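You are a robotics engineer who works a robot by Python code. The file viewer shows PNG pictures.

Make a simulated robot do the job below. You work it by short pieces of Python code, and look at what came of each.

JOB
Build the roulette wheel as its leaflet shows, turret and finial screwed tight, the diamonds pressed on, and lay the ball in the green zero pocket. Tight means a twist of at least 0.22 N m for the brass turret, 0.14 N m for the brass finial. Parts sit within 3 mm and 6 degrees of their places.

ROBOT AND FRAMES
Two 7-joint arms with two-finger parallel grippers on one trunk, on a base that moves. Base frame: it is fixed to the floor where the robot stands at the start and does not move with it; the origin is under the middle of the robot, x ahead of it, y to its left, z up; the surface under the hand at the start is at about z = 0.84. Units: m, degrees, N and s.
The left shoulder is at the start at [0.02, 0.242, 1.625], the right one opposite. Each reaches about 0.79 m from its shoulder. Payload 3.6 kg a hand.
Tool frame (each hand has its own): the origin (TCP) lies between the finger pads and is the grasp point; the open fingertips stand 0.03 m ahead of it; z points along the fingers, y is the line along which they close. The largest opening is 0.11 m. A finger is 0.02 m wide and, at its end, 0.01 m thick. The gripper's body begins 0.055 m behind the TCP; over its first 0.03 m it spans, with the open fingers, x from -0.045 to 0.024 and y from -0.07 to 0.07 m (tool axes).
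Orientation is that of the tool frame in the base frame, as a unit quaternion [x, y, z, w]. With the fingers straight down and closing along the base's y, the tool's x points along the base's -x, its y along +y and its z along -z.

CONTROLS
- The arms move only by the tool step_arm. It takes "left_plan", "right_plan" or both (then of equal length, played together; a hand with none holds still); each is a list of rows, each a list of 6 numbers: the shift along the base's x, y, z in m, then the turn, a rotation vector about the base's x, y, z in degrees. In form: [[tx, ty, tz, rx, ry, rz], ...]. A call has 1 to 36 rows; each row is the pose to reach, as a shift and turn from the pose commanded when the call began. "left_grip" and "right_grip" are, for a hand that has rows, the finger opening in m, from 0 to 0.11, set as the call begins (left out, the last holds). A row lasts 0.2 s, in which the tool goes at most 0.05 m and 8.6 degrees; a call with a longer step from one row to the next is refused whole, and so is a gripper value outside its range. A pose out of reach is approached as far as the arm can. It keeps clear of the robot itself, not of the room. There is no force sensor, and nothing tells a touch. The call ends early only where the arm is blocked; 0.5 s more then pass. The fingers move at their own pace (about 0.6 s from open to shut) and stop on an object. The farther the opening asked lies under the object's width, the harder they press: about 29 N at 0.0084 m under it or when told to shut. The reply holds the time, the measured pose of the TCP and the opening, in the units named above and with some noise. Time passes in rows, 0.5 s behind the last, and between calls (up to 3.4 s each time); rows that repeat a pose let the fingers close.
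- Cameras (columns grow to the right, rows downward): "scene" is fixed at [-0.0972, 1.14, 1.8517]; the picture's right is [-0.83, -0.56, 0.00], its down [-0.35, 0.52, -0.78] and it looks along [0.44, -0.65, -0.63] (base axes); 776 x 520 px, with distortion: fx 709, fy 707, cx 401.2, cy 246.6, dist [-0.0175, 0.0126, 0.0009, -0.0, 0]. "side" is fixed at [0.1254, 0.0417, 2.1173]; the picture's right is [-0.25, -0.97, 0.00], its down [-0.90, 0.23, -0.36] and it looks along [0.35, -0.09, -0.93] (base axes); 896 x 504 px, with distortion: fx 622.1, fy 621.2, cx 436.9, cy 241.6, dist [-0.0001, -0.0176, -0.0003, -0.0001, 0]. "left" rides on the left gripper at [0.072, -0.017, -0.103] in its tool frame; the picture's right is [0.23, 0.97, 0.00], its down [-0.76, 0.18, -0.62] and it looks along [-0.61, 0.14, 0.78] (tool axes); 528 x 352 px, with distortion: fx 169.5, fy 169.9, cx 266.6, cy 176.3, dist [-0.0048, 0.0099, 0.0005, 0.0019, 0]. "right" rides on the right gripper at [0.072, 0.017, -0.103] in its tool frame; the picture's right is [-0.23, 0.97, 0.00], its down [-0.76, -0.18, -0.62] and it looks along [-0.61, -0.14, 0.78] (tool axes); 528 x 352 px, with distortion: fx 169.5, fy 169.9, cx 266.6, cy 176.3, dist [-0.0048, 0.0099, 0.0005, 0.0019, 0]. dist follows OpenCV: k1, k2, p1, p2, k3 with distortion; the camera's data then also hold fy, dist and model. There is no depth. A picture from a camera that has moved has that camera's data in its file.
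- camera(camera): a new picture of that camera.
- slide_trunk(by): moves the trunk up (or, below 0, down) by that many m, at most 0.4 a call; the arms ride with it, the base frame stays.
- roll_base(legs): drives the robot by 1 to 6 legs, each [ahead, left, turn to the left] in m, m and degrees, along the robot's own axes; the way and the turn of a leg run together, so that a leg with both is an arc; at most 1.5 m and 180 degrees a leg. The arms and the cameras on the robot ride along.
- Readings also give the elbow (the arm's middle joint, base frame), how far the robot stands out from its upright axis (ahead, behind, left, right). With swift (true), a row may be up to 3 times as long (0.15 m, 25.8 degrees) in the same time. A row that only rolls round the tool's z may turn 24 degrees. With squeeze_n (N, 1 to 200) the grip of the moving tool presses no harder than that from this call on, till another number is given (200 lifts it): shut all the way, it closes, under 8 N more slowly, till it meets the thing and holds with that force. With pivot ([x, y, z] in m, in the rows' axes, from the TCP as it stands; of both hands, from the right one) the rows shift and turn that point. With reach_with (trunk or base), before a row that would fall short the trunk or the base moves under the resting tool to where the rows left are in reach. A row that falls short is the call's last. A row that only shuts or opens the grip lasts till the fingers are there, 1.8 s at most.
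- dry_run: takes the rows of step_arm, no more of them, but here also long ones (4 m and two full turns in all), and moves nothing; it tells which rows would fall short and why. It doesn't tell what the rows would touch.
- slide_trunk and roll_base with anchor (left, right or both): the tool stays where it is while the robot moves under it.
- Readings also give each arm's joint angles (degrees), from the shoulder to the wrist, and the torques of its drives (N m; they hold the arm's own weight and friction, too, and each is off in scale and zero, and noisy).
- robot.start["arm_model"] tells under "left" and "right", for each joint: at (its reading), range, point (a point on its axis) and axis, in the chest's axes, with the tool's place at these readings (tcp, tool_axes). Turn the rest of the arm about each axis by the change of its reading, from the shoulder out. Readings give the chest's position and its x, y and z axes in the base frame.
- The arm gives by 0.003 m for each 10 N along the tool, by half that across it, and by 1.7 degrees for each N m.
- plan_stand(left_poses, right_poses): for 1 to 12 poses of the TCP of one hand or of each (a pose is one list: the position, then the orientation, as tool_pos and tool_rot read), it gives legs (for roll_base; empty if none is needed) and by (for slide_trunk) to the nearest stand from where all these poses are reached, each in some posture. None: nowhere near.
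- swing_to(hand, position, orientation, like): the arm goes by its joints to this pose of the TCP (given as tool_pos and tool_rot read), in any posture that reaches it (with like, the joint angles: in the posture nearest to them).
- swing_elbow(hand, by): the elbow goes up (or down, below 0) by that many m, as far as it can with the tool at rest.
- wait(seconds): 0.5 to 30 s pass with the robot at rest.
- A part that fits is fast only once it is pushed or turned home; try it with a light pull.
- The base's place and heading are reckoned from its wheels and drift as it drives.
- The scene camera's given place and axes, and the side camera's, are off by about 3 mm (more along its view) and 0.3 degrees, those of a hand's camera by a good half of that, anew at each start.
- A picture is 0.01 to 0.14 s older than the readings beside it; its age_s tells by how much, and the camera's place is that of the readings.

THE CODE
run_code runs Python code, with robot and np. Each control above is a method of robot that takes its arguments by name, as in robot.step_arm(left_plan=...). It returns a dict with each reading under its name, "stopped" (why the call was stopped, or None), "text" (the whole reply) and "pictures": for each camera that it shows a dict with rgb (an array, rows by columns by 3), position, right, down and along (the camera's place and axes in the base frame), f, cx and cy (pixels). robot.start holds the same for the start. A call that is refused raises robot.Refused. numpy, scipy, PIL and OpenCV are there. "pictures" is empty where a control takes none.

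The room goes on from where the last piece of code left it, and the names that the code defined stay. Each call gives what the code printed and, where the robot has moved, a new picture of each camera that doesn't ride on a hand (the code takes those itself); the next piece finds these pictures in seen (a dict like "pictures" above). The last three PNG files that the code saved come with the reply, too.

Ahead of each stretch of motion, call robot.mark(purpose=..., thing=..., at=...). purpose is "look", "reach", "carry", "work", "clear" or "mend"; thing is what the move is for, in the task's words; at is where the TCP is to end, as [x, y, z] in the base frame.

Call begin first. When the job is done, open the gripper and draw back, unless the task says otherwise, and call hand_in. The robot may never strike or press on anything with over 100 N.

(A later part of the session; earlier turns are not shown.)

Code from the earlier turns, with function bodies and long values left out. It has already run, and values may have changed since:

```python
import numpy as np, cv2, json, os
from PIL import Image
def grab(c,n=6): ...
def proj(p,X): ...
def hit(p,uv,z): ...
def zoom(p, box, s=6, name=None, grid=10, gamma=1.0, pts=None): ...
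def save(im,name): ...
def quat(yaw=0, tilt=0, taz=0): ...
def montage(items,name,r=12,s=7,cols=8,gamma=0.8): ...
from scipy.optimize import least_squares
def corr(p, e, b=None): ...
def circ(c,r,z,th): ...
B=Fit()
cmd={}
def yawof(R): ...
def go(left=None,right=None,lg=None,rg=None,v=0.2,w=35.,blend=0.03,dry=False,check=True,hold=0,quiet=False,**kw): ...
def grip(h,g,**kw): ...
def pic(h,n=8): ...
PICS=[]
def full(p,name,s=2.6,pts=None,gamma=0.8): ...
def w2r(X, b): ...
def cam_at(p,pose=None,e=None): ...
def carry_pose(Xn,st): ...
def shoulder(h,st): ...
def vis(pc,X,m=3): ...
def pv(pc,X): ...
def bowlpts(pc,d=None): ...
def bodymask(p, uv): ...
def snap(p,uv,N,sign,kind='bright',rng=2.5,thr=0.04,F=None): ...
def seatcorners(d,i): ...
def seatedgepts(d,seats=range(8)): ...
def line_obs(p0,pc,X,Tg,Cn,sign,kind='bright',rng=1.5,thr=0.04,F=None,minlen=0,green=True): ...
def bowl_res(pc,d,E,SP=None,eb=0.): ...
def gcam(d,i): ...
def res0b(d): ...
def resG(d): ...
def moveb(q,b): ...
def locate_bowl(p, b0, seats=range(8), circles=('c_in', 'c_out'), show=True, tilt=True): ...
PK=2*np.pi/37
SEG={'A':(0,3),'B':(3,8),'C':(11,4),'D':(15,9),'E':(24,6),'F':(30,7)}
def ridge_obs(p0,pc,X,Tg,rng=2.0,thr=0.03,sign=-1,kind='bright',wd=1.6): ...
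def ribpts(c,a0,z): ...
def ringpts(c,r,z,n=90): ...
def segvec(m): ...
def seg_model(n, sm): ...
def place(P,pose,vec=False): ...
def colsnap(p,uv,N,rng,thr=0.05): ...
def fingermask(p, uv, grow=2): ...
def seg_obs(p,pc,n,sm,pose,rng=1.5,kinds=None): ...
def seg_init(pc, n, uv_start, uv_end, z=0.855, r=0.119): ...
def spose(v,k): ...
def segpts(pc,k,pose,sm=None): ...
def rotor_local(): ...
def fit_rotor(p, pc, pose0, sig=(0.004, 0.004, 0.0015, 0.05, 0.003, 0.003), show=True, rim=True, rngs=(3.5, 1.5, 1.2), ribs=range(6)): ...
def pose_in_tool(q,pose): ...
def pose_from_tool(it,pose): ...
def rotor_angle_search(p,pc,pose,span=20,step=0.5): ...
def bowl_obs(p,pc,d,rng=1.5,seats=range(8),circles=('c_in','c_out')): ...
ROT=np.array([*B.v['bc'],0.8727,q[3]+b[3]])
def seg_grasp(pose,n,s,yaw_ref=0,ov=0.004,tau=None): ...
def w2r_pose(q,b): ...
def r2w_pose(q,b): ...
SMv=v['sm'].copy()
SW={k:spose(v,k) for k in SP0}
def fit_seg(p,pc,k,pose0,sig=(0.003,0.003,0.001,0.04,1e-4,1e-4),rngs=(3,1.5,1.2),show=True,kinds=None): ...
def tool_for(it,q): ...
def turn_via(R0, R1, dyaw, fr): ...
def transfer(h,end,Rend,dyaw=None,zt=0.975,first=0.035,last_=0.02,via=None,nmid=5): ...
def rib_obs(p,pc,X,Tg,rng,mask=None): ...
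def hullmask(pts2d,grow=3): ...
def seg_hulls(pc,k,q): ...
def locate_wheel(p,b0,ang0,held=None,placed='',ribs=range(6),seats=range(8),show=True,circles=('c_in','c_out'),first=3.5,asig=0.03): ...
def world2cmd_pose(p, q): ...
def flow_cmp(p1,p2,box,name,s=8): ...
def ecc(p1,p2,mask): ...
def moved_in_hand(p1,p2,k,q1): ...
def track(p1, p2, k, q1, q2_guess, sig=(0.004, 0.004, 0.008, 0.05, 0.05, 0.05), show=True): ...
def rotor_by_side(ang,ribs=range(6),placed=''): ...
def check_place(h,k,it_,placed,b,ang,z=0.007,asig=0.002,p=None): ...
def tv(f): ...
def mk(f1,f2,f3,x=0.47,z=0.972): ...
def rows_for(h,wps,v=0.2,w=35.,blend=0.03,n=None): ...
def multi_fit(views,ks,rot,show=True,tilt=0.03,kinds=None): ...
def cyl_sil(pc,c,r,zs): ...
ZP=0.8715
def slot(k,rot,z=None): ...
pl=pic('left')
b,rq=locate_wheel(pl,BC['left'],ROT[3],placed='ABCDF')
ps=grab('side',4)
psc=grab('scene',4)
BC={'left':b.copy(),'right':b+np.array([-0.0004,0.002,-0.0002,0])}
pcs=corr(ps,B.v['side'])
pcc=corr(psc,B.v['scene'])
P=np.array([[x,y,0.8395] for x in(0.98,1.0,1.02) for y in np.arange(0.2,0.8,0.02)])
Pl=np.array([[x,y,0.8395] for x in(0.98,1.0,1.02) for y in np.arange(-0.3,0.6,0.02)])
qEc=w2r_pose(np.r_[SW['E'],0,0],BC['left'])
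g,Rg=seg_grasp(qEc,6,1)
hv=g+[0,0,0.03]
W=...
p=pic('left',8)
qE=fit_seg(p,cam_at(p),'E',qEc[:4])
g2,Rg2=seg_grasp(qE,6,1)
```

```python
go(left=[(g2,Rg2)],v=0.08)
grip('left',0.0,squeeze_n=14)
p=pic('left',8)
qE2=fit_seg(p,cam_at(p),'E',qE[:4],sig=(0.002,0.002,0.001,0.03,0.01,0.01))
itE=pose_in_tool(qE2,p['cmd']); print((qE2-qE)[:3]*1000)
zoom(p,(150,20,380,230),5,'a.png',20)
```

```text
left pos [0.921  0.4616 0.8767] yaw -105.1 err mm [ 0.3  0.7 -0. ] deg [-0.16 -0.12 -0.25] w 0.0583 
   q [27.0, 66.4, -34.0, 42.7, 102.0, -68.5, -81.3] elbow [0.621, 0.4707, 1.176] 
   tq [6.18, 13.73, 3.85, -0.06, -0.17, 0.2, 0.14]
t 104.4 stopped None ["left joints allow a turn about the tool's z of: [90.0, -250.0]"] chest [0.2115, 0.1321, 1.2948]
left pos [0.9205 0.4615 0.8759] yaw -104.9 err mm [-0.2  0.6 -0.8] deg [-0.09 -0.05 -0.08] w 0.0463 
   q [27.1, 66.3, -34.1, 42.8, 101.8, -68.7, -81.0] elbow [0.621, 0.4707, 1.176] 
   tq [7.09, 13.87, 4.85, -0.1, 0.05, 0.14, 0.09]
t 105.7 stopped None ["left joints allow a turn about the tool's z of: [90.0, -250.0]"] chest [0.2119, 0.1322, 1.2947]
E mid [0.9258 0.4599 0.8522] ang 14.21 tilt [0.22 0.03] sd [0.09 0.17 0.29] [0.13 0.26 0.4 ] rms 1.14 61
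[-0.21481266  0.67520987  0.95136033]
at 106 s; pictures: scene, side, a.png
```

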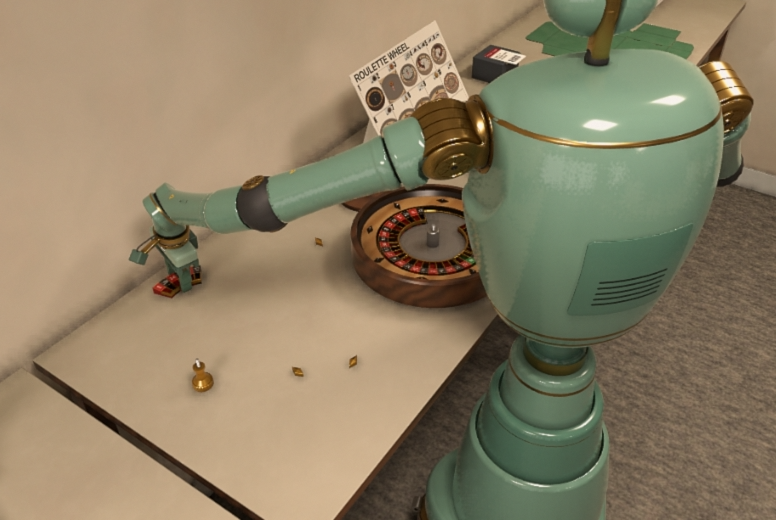

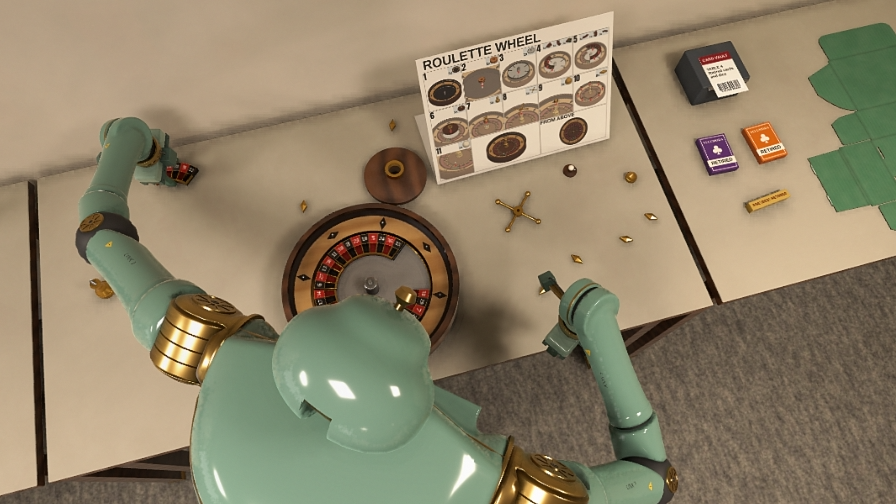

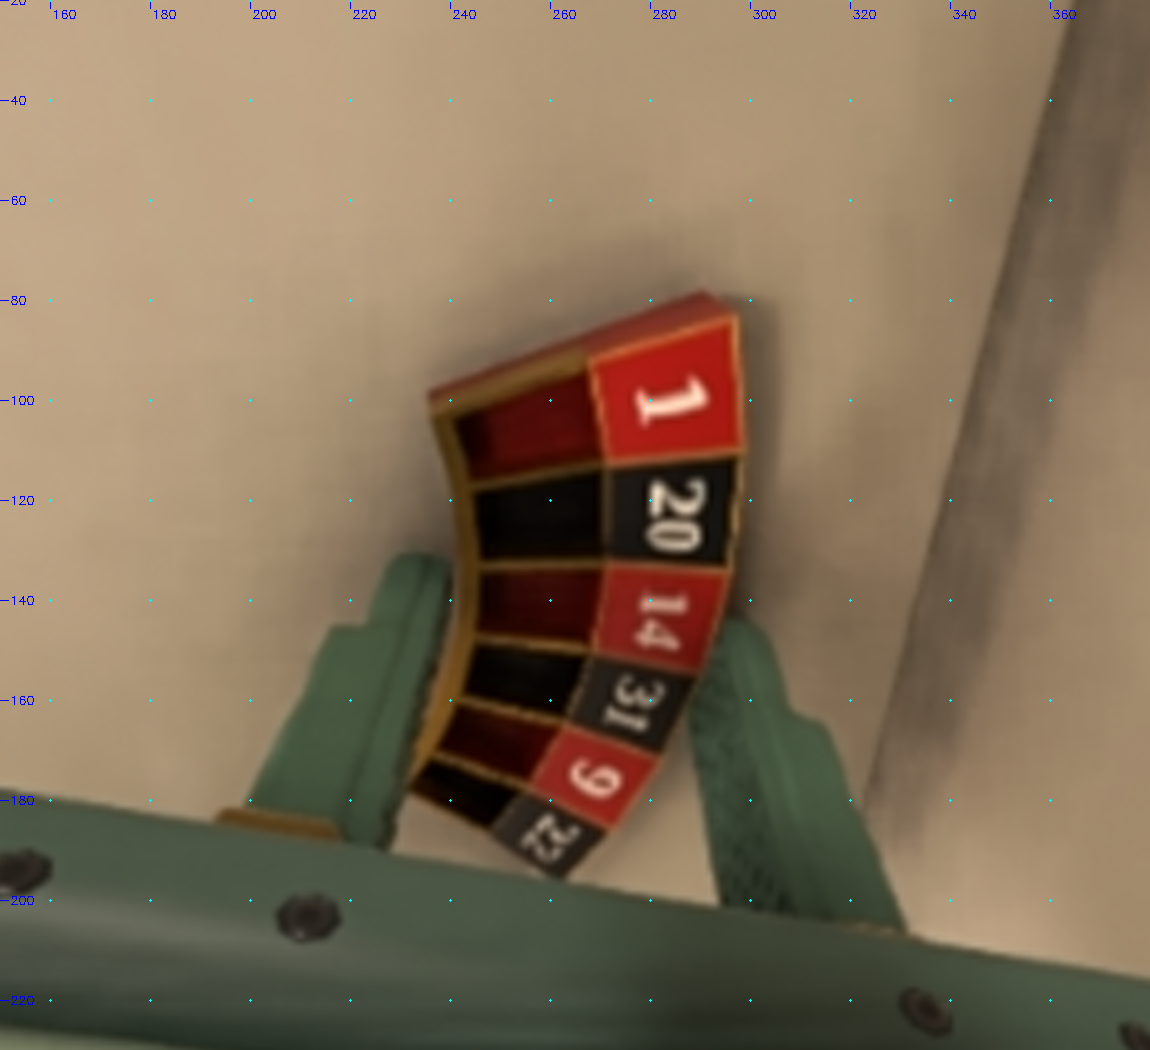

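```python
q=w2r_pose(slot('E',ROT,ZP+0.021),BC['left']); tg,Rt=tool_for(itE,q); print(tg,yawof(Rt))
robot.mark(purpose='carry',thing='segment E of the pocket ring',at=(tg-[0,0,0.016]).tolist())
W=transfer('left',tg,Rt,zt=0.985)
go(left=W,v=0.25,w=38)
p=pic('left',8)
qh=pose_from_tool(itE,p['cmd']); q2=fit_seg(p,cam_at(p),'E',qh,sig=(0.001,0.001,0.0005,0.02,0.005,0.005)); print((q2-qh)[:3]*1000,np.degrees(q2-qh)[3:])
p,b,rq,tg,Rt,cl,ou=check_place('left','E',itE,'ABCDF',BC['left'],ROT[3],z=0.0055,asig=0.01,p=p)
full(p,'a.png',pts=None)
```

```text
[ 0.54818313 -0.01055334  0.92794963] -167.28141184468703
left pos [ 0.5479 -0.0112  0.9276] yaw -167.2 err mm [-0.3 -0.6 -0.3] deg [-0.42  0.3   0.06] w 0.0458 
   q [37.3, 31.0, -59.3, 115.9, 79.0, -115.3, -23.6] elbow [0.5992, 0.3055, 1.0681] 
   tq [8.8, 1.06, 5.05, 4.38, -0.13, 0.17, 0.17]
t 109.7 stopped None ["left joints allow a turn about the tool's z of: [150.0, -220.0]"] chest [0.2117, 0.1318, 1.2944]
E mid [ 0.55   -0.0156  0.9042] ang -48.35 tilt [-0.1  -0.33] sd [0.11 0.12 0.23] [0.13 0.25 0.21] rms 1.16 59
[0.58764241 0.07650264 0.4269112 ] [-0.10021    -0.09550593 -0.32671363]
b mm [ 2.26  1.4  -0.37  5.45] sd [0.21 0.31 0.3  1.75] tilt [-0.17 -0.02] rotor -174.57+-0.26 rc [0.12 0.02 0.36] rms 0.54 [18, 22, 20] rib 0
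    B off mm [ 0.17  0.24 -0.02] deg 0.20 32
    D off mm [ 0.31 -0.19  0.38] deg 0.05 24
to go [  0.24   0.19 -14.1 ] [ 0.17  0.02 -0.14] radial -0.14 tangential 0.28
   corners (rib clearance, outward): [(1.38, -0.04), (1.28, -0.04), (0.85, 0.46), (0.96, 0.46)]
at 110 s; pictures: scene, side, a.png
```

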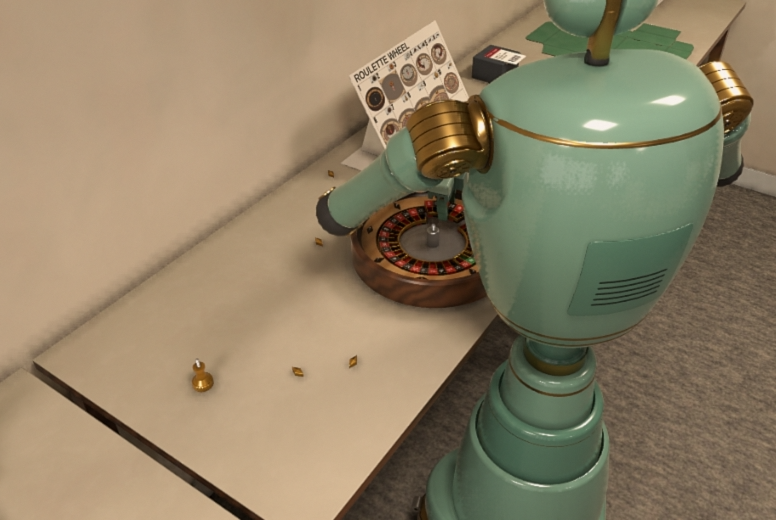

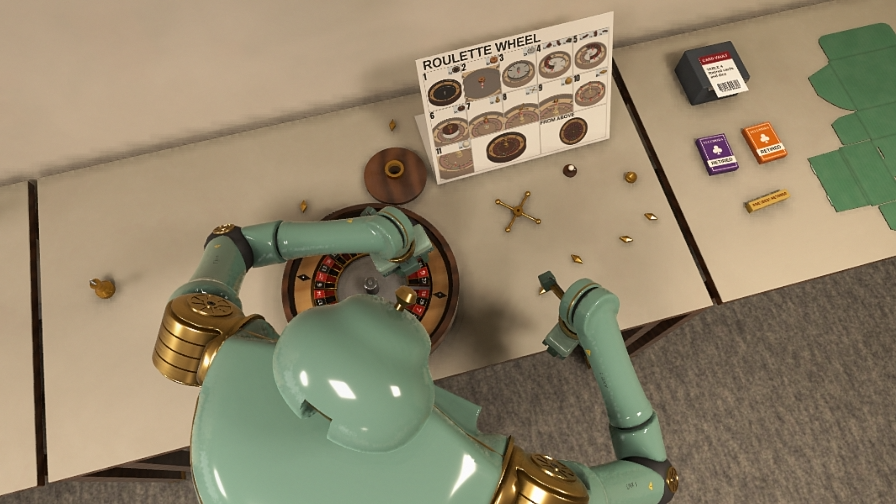

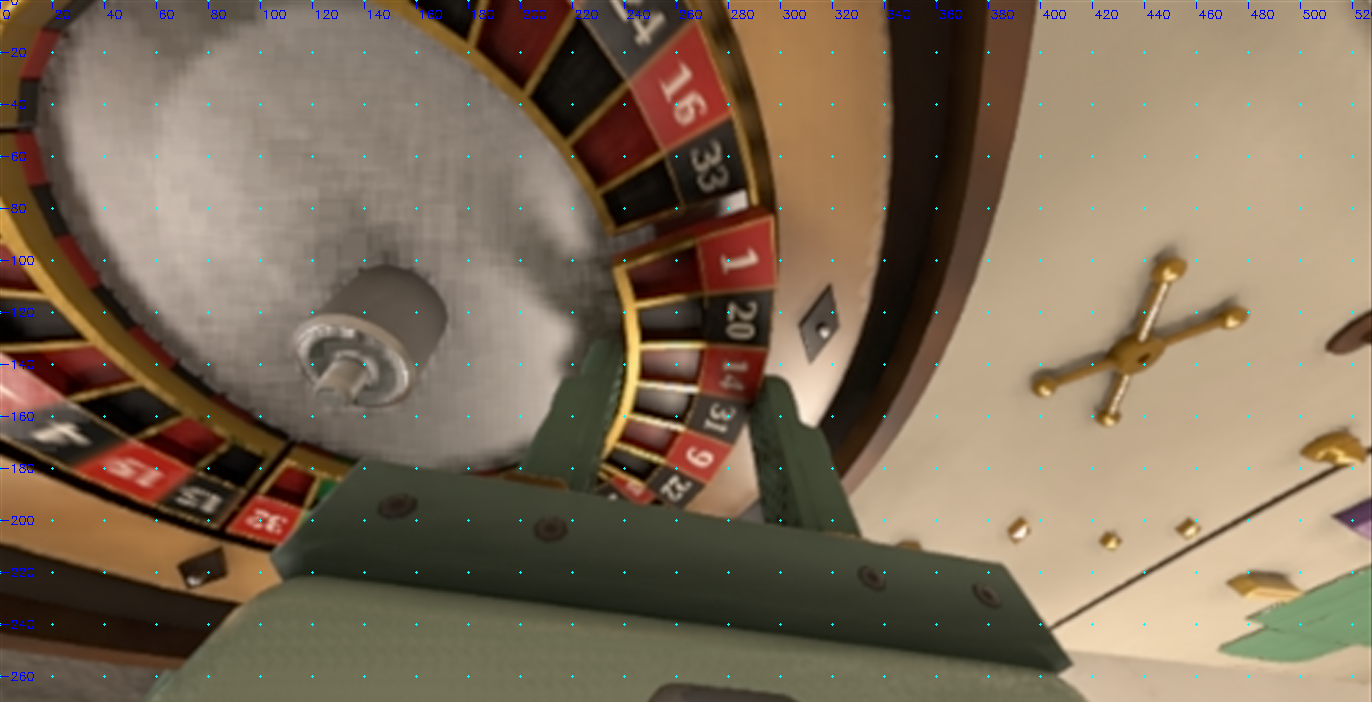

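```python
pE1=p
go(left=[(tg,Rt)],v=0.05)
p,b,rq,tg,Rt,cl,ou=check_place('left','E',itE,'ABCDF',b,rq[3],z=0.0055,asig=0.004)
pE2=p
full(p,'a.png',pts=None)
```

```text
left pos [ 0.5483 -0.0104  0.913 ] yaw -167.3 err mm [-0.1 -0.  -0.9] deg [-0.01  0.22  0.1 ] w 0.0458 
   q [36.3, 30.4, -59.8, 113.6, 76.8, -113.1, -26.1] elbow [0.5952, 0.3053, 1.0657] 
   tq [8.71, 0.28, 5.02, 4.54, -0.19, 0.2, 0.11]
t 110.6 stopped None ["left joints allow a turn about the tool's z of: [150.0, -220.0]"] chest [0.2118, 0.1321, 1.2944]
b mm [ 2.82  1.15 -0.3   4.64] sd [0.19 0.26 0.27 1.62] tilt [0.06 0.05] rotor -174.56+-0.18 rc [0.17 0.04 0.39] rms 0.54 [23, 20, 22] rib 0
    B off mm [0.24 0.17 0.03] deg 0.19 25
    D off mm [0.43 0.   0.36] deg -0.03 24
to go [-0.43  0.25 -0.07] [-0.22 -0.07  0.05] radial -0.34 tangential -0.37
   corners (rib clearance, outward): [(0.78, 0.38), (0.81, 0.38), (1.41, -0.05), (1.37, -0.05)]
at 111 s; pictures: scene, side, a.png
```

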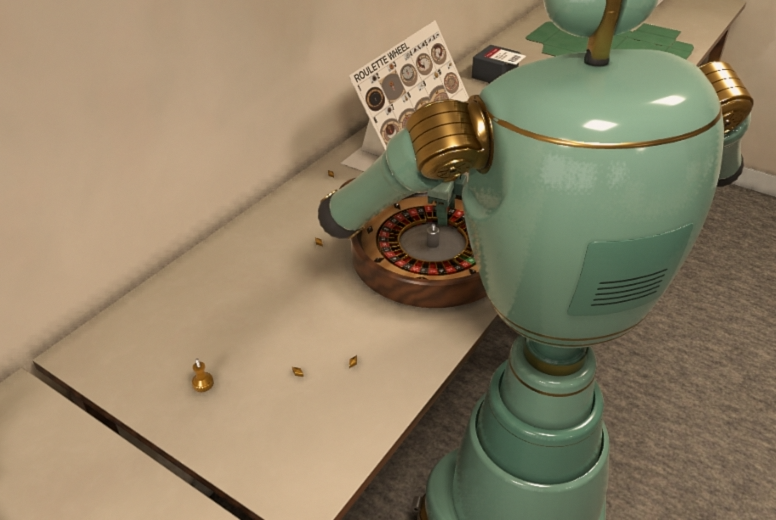

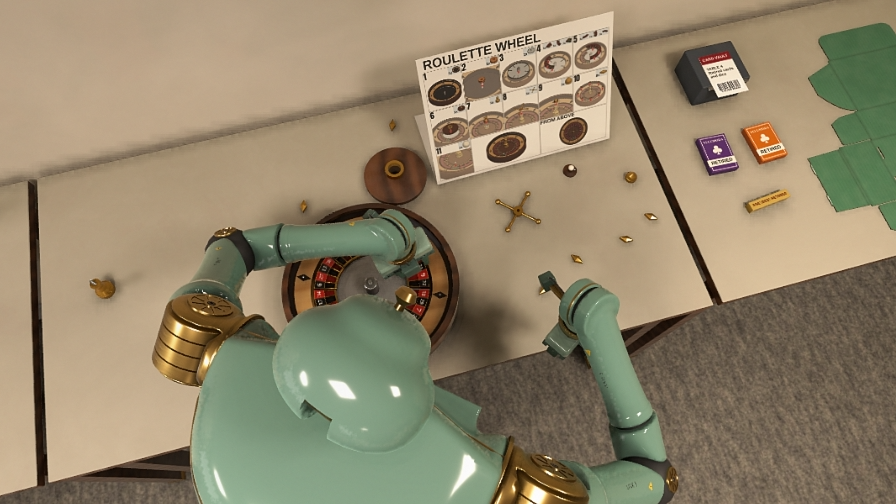

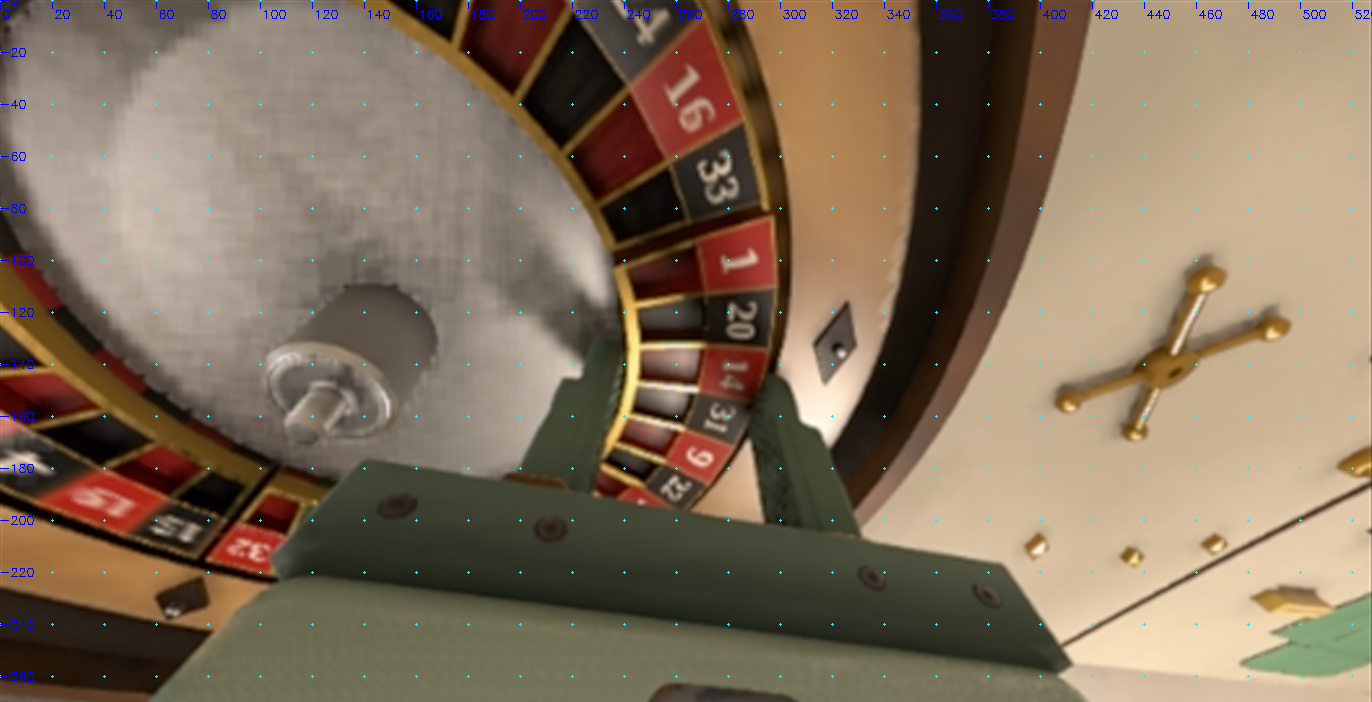

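```python
robot.mark(purpose='clear',thing='segment E of the pocket ring',at=cmd['left'][0].tolist())
grip('left',0.056)
p=pic('left',8); pE3=p
b,rq=locate_wheel(p,b,rq[3],placed='ABCDEF',asig=0.004)
qq=fit_seg(p,p['cam'],'E',slot('E',rq),sig=(0.002,0.002,0.002,0.03,0.03,0.03)); print(qq[:3]-slot('E',rq)[:3],np.degrees(qq[3]-slot('E',rq)[3]))
full(p,'a.png',pts=None)
montage([zoom(pE2,(190,20,330,210),5,grid=0),zoom(p,(190,20,330,210),5,grid=0)],'b.png') if False else Image.fromarray(np.hstack([zoom(pE2,(190,20,330,210),5,grid=20),zoom(p,(190,20,330,210),5,grid=20)])).save('b.png')
```

```text
left pos [ 0.5478 -0.01    0.9127] yaw -167.3 err mm [-0.6  0.4 -1.2] deg [-0.01  0.22  0.1 ] w 0.0559 
   q [36.2, 30.5, -59.8, 113.7, 76.7, -113.1, -26.1] elbow [0.5941, 0.3068, 1.0582] 
   tq [9.11, 0.89, 4.88, 4.26, -0.12, 0.12, 0.13]
t 111.2 stopped None ["left joints allow a turn about the tool's z of: [150.0, -220.0]"] chest [0.2117, 0.1319, 1.2944]
b mm [ 2.37  1.53 -0.51  4.72] sd [0.18 0.25 0.25 1.58] tilt [-0.02  0.07] rotor -174.65+-0.16 rc [0.12 0.02 0.39] rms 0.69 [28, 20, 22] rib 0
    B off mm [0.18 0.11 0.05] deg 0.32 24
    D off mm [0.51 0.26 0.43] deg 0.04 24
    E off mm [-0.01 -0.33 -0.17] deg -0.61 46
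E mid [ 0.5531 -0.0142  0.8856] ang -408.63 tilt [-3.11 -1.47] sd [0.14 0.14 0.31] [0.13 0.53 0.35] rms 1.11 60
[ 0.00178748 -0.00078536 -0.00348458] -0.46117893221482503
at 111 s; pictures: scene, side, a.png, b.png
```

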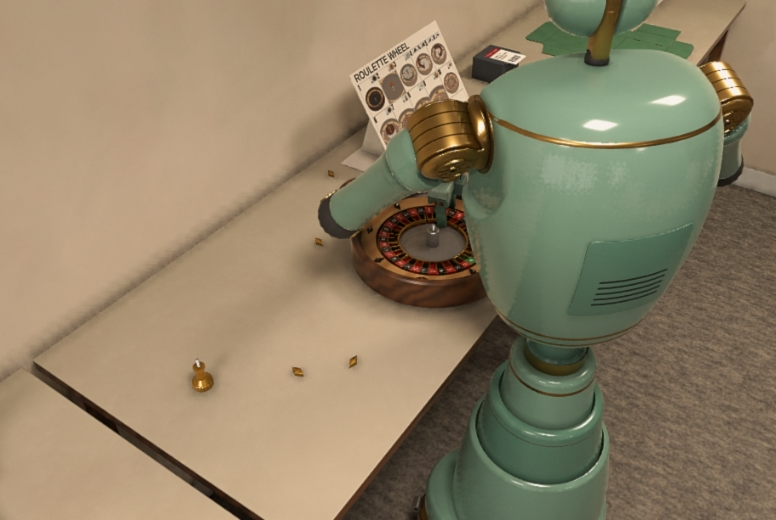

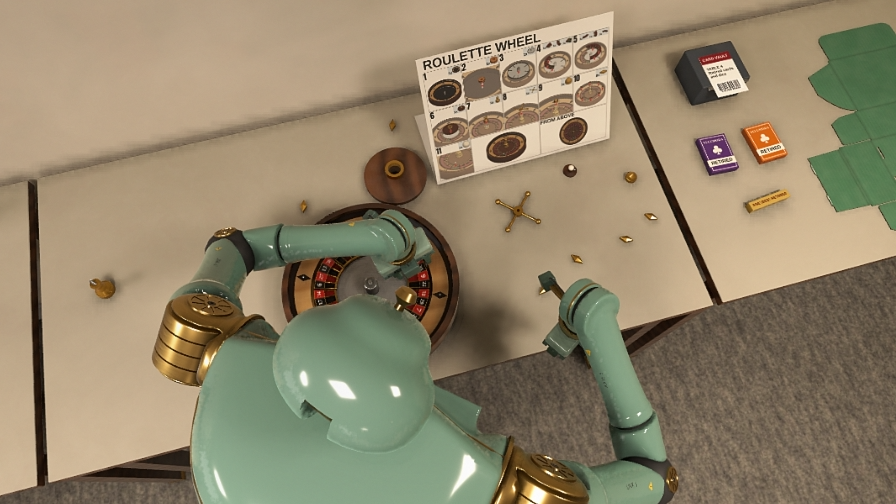

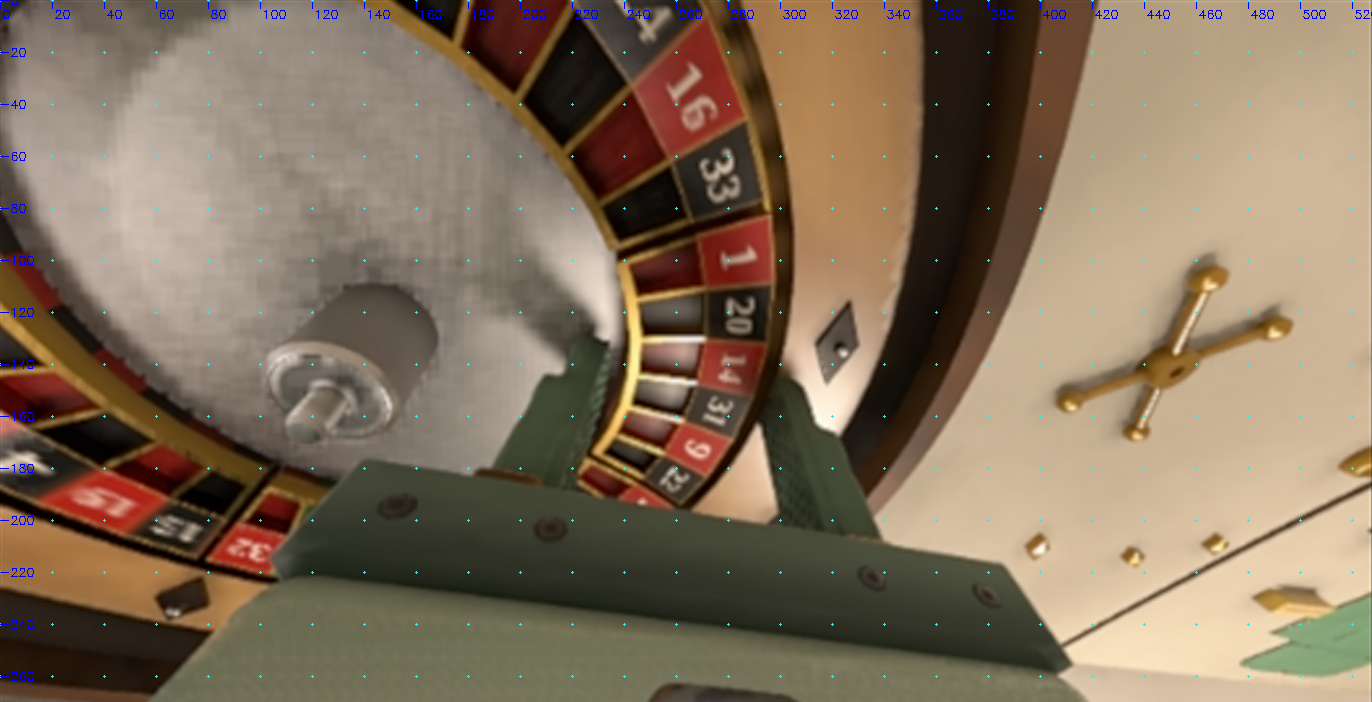

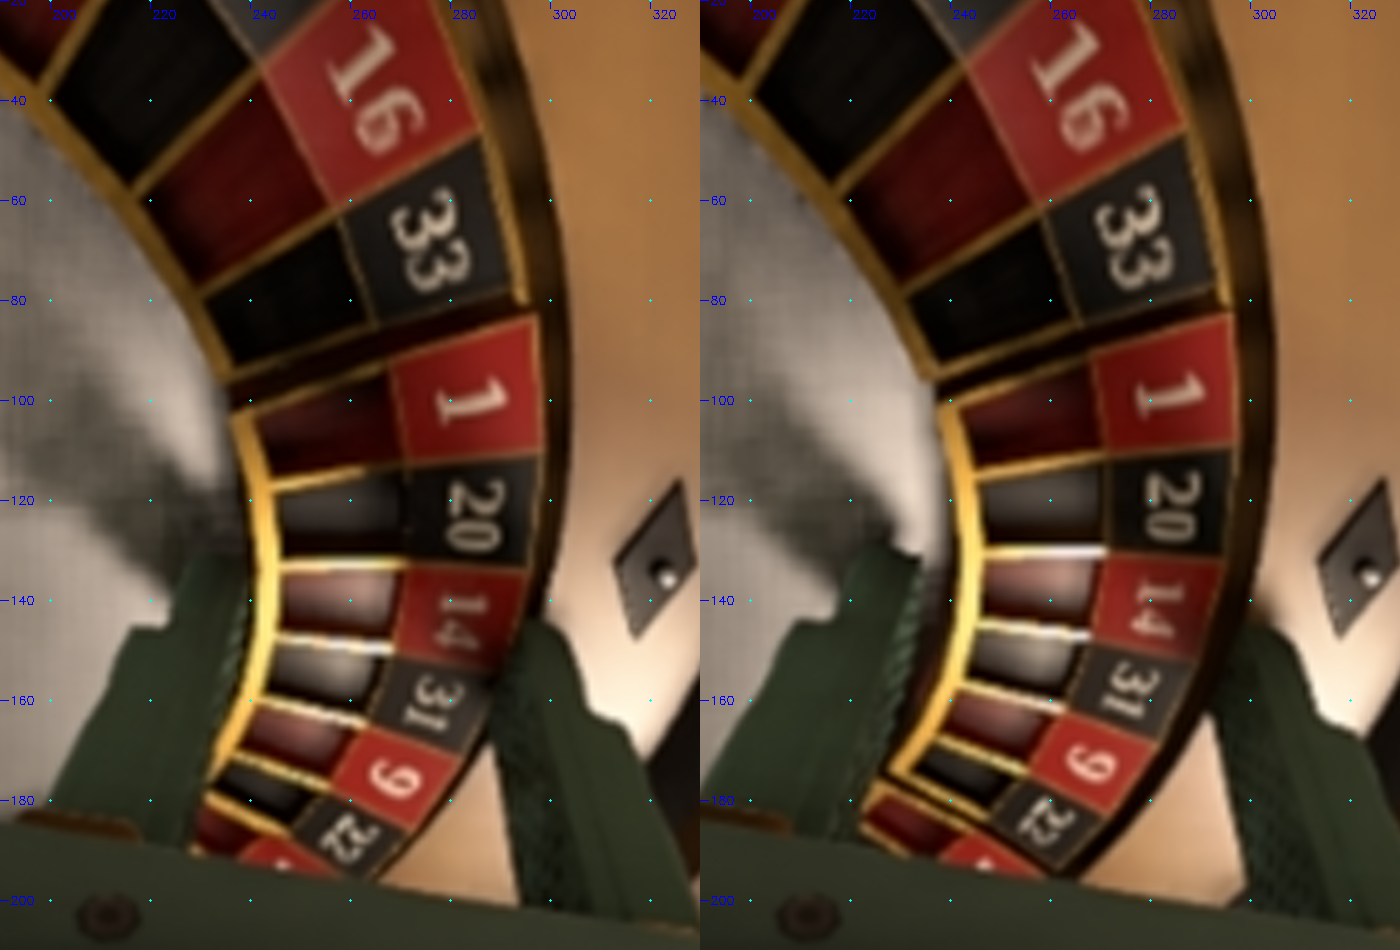

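```python
qh=pose_from_tool(itE,pE2['cmd'])
qs=world2cmd_pose(pE3,slot('E',rq))
qt=track(pE2,pE3,'E',qh,qs)
def corners(q,k='E'):
    n=SEG[k][1]; return place(np.array([[r*np.cos(a),r*np.sin(a),0] for a in(0,-n*PK) for r in(0.074,0.117)]),q)
print('held - slot',((corners(qh)-corners(qs))*1000).round(1))
print('now - slot',((corners(qt)-corners(qs))*1000).round(1))
P,T,K,Nn=seg_model(6,SMv); m=np.isin(K,['col','fret','otop','mid','etop','itop'])
P9,_,K9,_=seg_model(9,SMv); m9=np.isin(K9,['col','fret','otop','mid','etop','itop'])
P7,_,K7,_=seg_model(7,SMv); m7=np.isin(K7,['col','fret','otop','mid','etop','itop'])
pts=np.vstack([proj(pE3['cam'],place(P[m],slot('E',rq))),proj(pE3['cam'],place(P9[m9],slot('D',rq)))[-25:],proj(pE3['cam'],place(P7[m7],slot('F',rq)))[:20]])
zoom(pE3,(210,50,320,205),8,'a.png',20,gamma=0.6,pts=pts)
ps=grab('side',6); psc=grab('scene',6)
zoom(psc,(385,190,475,280),10,'b.png',20,gamma=0.7)
```

```text
track E shift from guess mm [ 0.01 -0.36  0.43] deg [-0.54  0.24 -0.38] rms 0.26 4573
held - slot [[0.1 0.3 5.4]
 [0.1 0.3 5.3]
 [0.1 0.3 5.5]
 [0.1 0.2 5.4]]
now - slot [[ 0.5 -0.6  0.8]
 [ 0.2 -0.8  0.8]
 [ 0.3  0.1  0.2]
 [-0.   0.2 -0. ]]
at 111 s; pictures: a.png, b.png
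```

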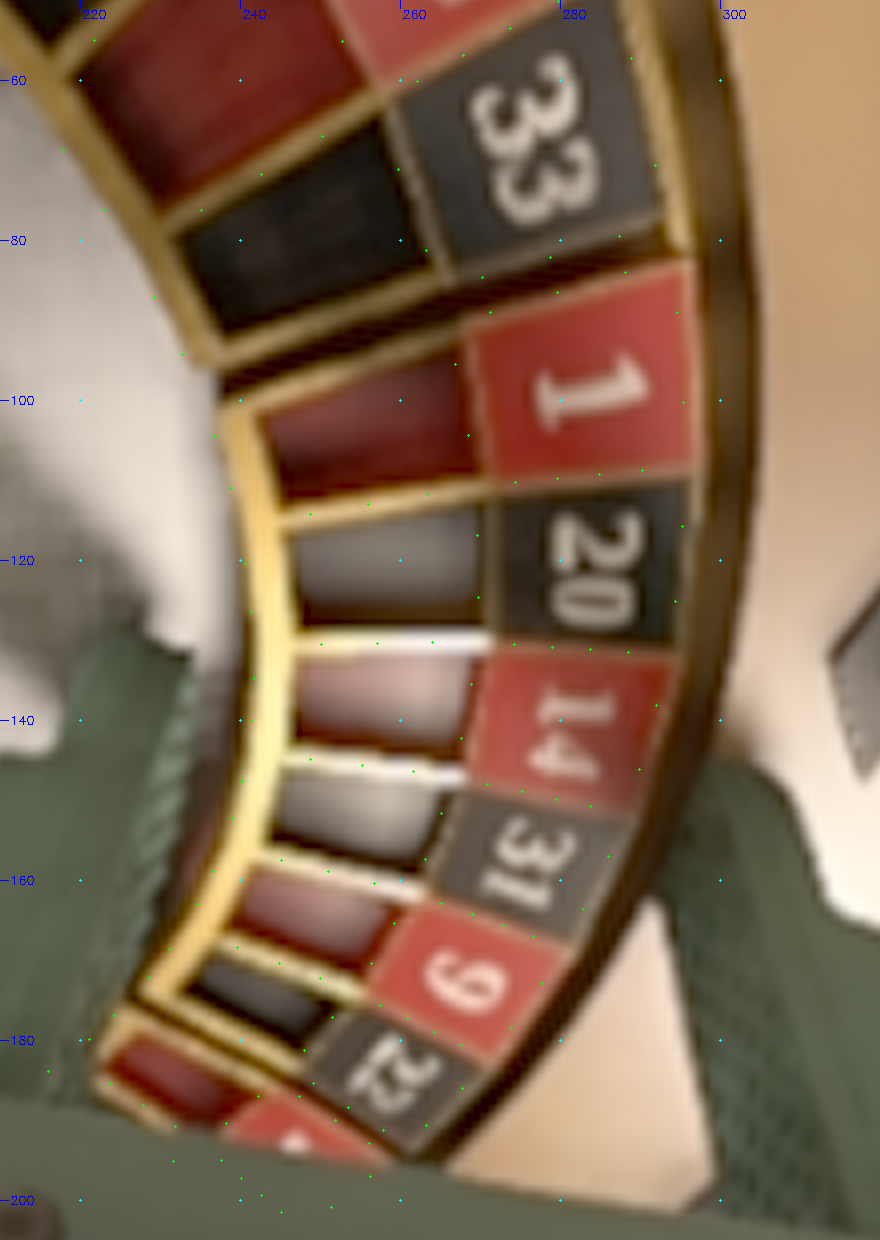

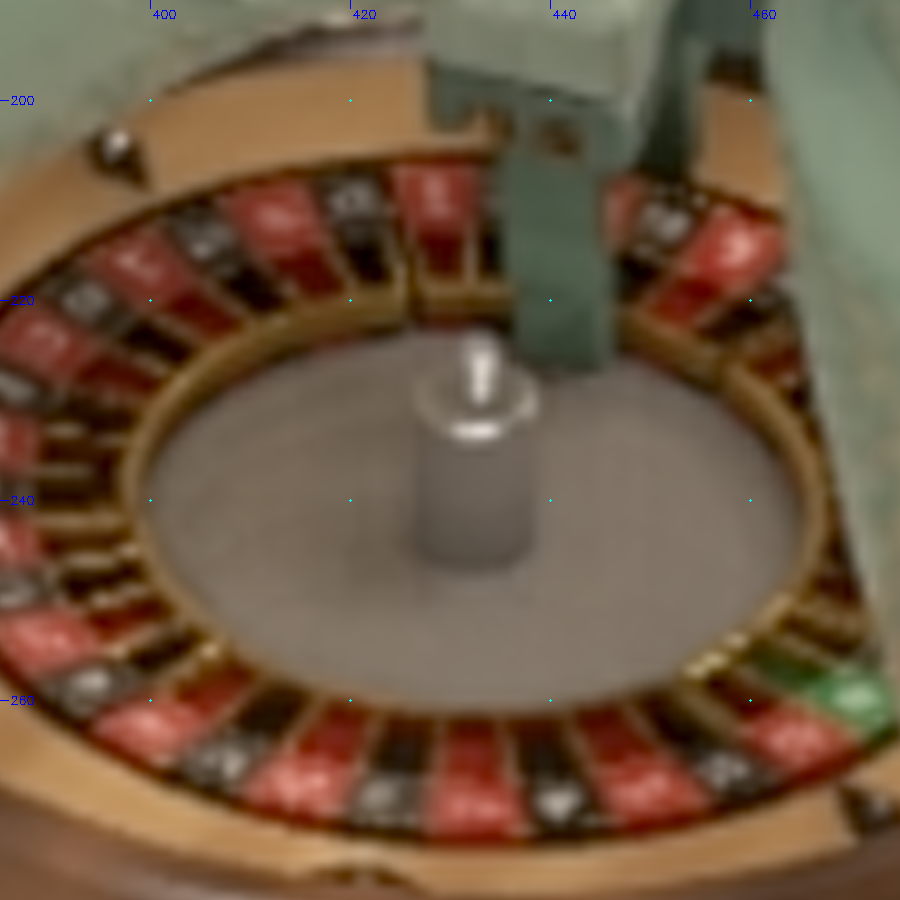

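```python
zoom(ps,(355,135,435,215),10,'a.png',10,gamma=0.8)
cands=[]
for i,p in enumerate(PICS):
    pc=cam_at(p); X=np.array([[0.795,-0.03,0.87]]); 
    try:
        uv=proj(pc,X)[0]; d=np.linalg.norm(X[0]-pc['position'])
        if vis(pc,X,8)[0] and bodymask(p,uv[None])[0] and p['t']>16: cands.append((round(d,3),i,p['name'],uv.round(0).tolist(),p['t']))
    except Exception as e: pass
cands.sort(); print(cands[:12])
ims=[]
for d,i,nm,uv,t in cands[:6]:
    ims.append(zoom(PICS[i],(uv[0]-60,uv[1]-50,uv[0]+60,uv[1]+50),4,grid=20,gamma=0.7))
Image.fromarray(np.vstack([np.hstack(ims[:3]),np.hstack(ims[3:6])])).save('b.png')
```

```text
[(np.float64(0.31), 49, 'left', [357.0, 206.0], 87.0), (np.float64(0.31), 50, 'left', [357.0, 206.0], 88.0), (np.float64(0.311), 47, 'left', [357.0, 206.0], 86.5), (np.float64(0.315), 45, 'left', [354.0, 199.0], 85.0), (np.float64(0.316), 3, 'left', [213.0, 164.0], 19.1), (np.float64(0.316), 4, 'left', [210.0, 163.0], 26.7), (np.float64(0.362), 57, 'left', [317.0, 194.0], 100.7), (np.float64(0.589), 21, 'left', [36.0, 247.0], 53.3), (np.float64(0.589), 26, 'left', [36.0, 247.0], 60.2), (np.float64(0.597), 19, 'left', [61.0, 232.0], 52.0)]
at 111 s; pictures: a.png, b.png
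```

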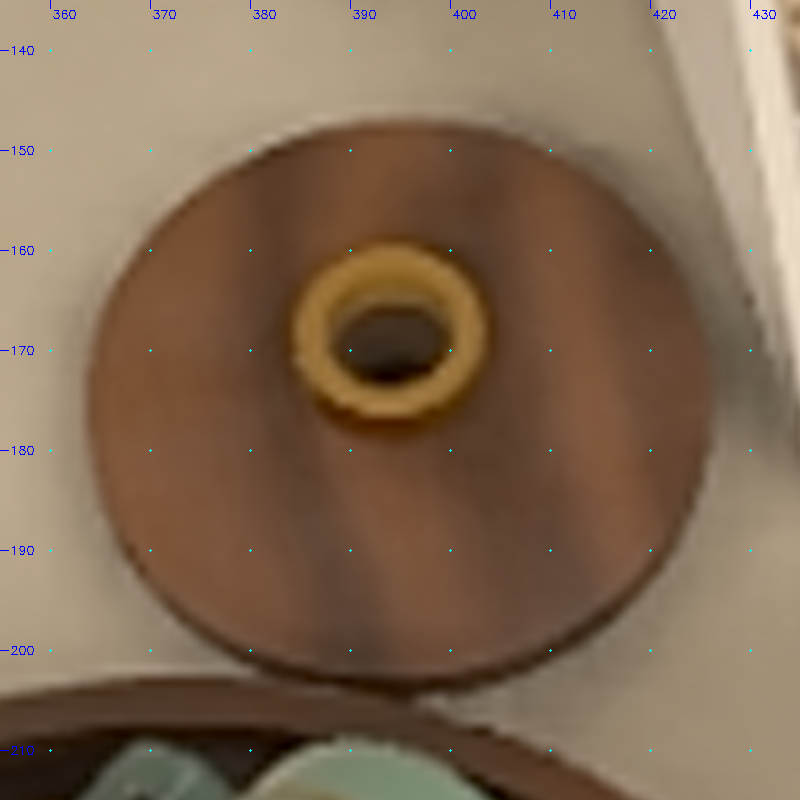

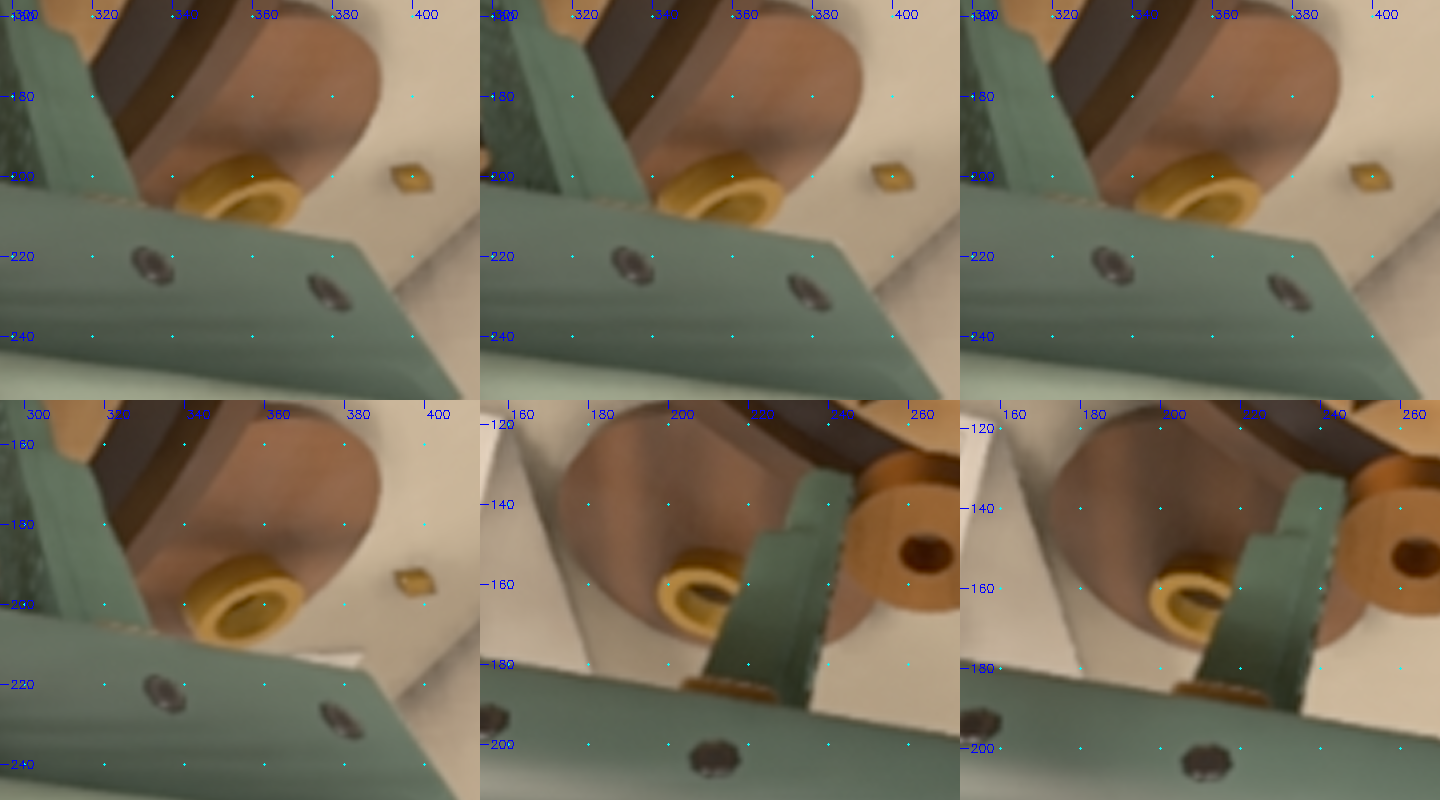

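```python
pcs=corr(ps,B.v['side']); p45=PICS[45]; c45=p45.get('cam',moveb(cam_at(p45),np.array([0.0018,-0.0015,0.0005,-0.003])))
p3=PICS[3]; c3=p3.get('cam',moveb(cam_at(p3),np.array([0.0018,-0.0015,0.0005,-0.003])))
def ell_fit(obs,x0,names=None):
    # obs: list of (cam, which circle idx, uv points); x=(cx,cy,r0,z0,r1,z1,...)
    th=np.linspace(0,2*np.pi,720)
    def f(x):
        r=[]
        for pc,k,uv in obs:
            U=proj(pc,circ(x[:2],x[2+2*k],x[3+2*k],th))
            for u in np.array(uv,float):
                d=np.linalg.norm(U-u,axis=1); j=d.argmin(); t=U[(j+1)%719]-U[j-1]; n=np.array([t[1],-t[0]])/np.linalg.norm(t); r.append((u-U[j])@n)
        return np.r_[r,(x-x0)/0.01]
    o=least_squares(f,x0,x_scale=0.001,diff_step=1e-4); return o.x,np.sqrt(np.mean(o.fun**2))
obs=[(pcs,0,[(384.2,168.3),(403.8,167.8),(394,159),(393.5,177),(387,162),(401,174)]),
     (pcs,1,[(387.8,168.3),(400.1,168),(394,162.3),(393.8,173.3)]),
     (pcs,2,[(363.6,176),(426.3,174),(395,146.9),(394,202.5),(372,156.5),(417,154.5)]),
     (pcs,3,[(394,204.5),(380,201.6),(410,201)]),
     (c45,0,[(344,206),(352,196),(364,193),(370,199),(362,206.5),(351,210.5)]),
     (c45,2,[(389,170),(384,156),(385,183)]),
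     (c3,0,[(197.3,163),(205,155.5),(205,172),(214,156)]),
     (c3,2,[(172.5,140),(180,123),(182,161),(203,174)]),
     (c3,4,[(204,152),(212,151)]),(c45,4,[(348,190),(357,187.3),(342,196)]),(pcs,4,[(393.5,179)])]
x,r=ell_fit(obs,np.array([0.795,-0.03,0.0225,0.88,0.0145,0.88,0.072,0.848,0.072,0.8395,0.0225,0.868])); print(x.round(4),r)
th=np.linspace(0,6.28,60)
pts=lambda pc:np.vstack([proj(pc,circ(x[:2],x[2+2*k],x[3+2*k],th)) for k in range(5)])
Image.fromarray(np.hstack([zoom(ps,(355,135,435,215),6,pts=pts(pcs)),zoom(p45,(320,140,400,220),6,pts=pts(c45)),zoom(p3,(165,105,245,185),6,pts=pts(c3))])).save('a.png')
```

```text
[ 0.7907 -0.0306  0.0225  0.88    0.0139  0.881   0.0738  0.8491  0.0722
  0.8407  0.0233  0.8691] 0.7274054933219528
at 111 s; pictures: a.png
```

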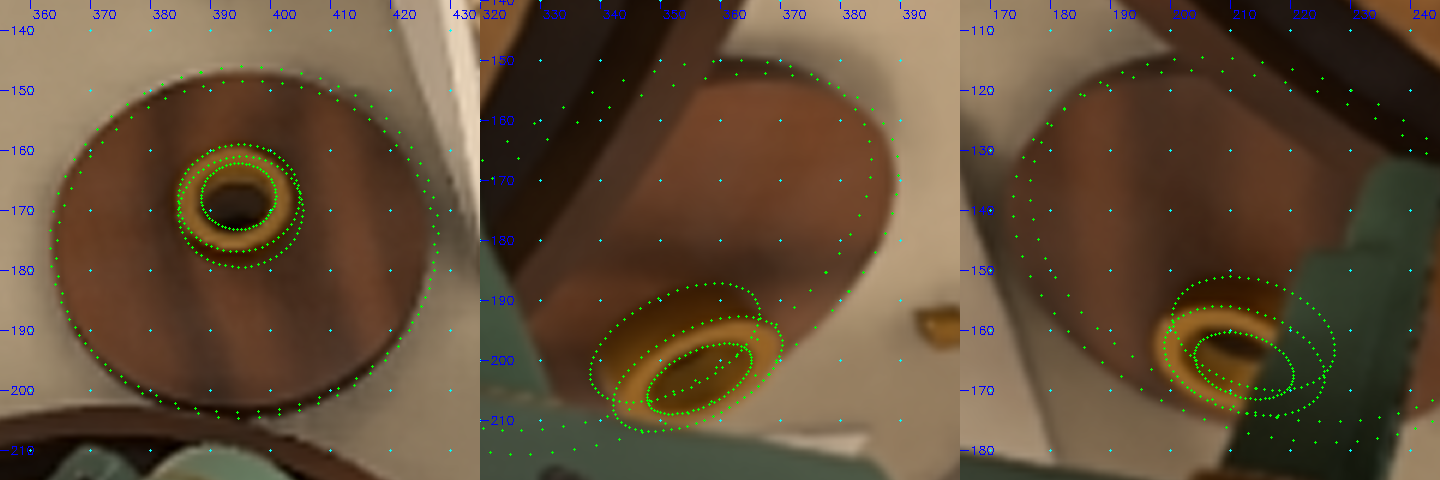

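```python
BC['left']=np.array([0.0025,0.0014,-0.0003,0.004]); BC['right']=BC['left']+np.array([-0.0004,0.002,-0.0002,0])
CO=x.copy()
gc=w2r([CO[0],CO[1],0.900],BC['left']); Rc=quat(-95)
robot.mark(purpose='reach',thing='wooden cone',at=gc.tolist())
W=transfer('left',gc+[0,0,0.025],Rc,zt=0.975,first=0.03,last_=0.015)
go(left=W,v=0.22,w=40)
p=pic('left',8); pC1=p
full(p,'a.png',pts=np.vstack([pv(moveb(cam_at(p),BC['left']),circ(CO[:2],CO[2+2*k],CO[3+2*k],th)) for k in range(5)]))
```

```text
left pos [ 0.7884 -0.0345  0.9257] yaw -95.1 err mm [ 0.6 -1.5  0.4] deg [-0.15  0.17 -0.11] w 0.0559 
   q [58.1, 21.2, -49.4, 56.2, 84.5, -109.7, 2.9] elbow [0.6351, 0.2137, 1.1339] 
   tq [14.75, 0.77, 4.18, 3.42, -0.12, 0.09, 0.1]
t 114.0 stopped None ["left joints allow a turn about the tool's z of: [170.0, -170.0]"] chest [0.2118, 0.1318, 1.2944]
at 114 s; pictures: scene, side, a.png
```

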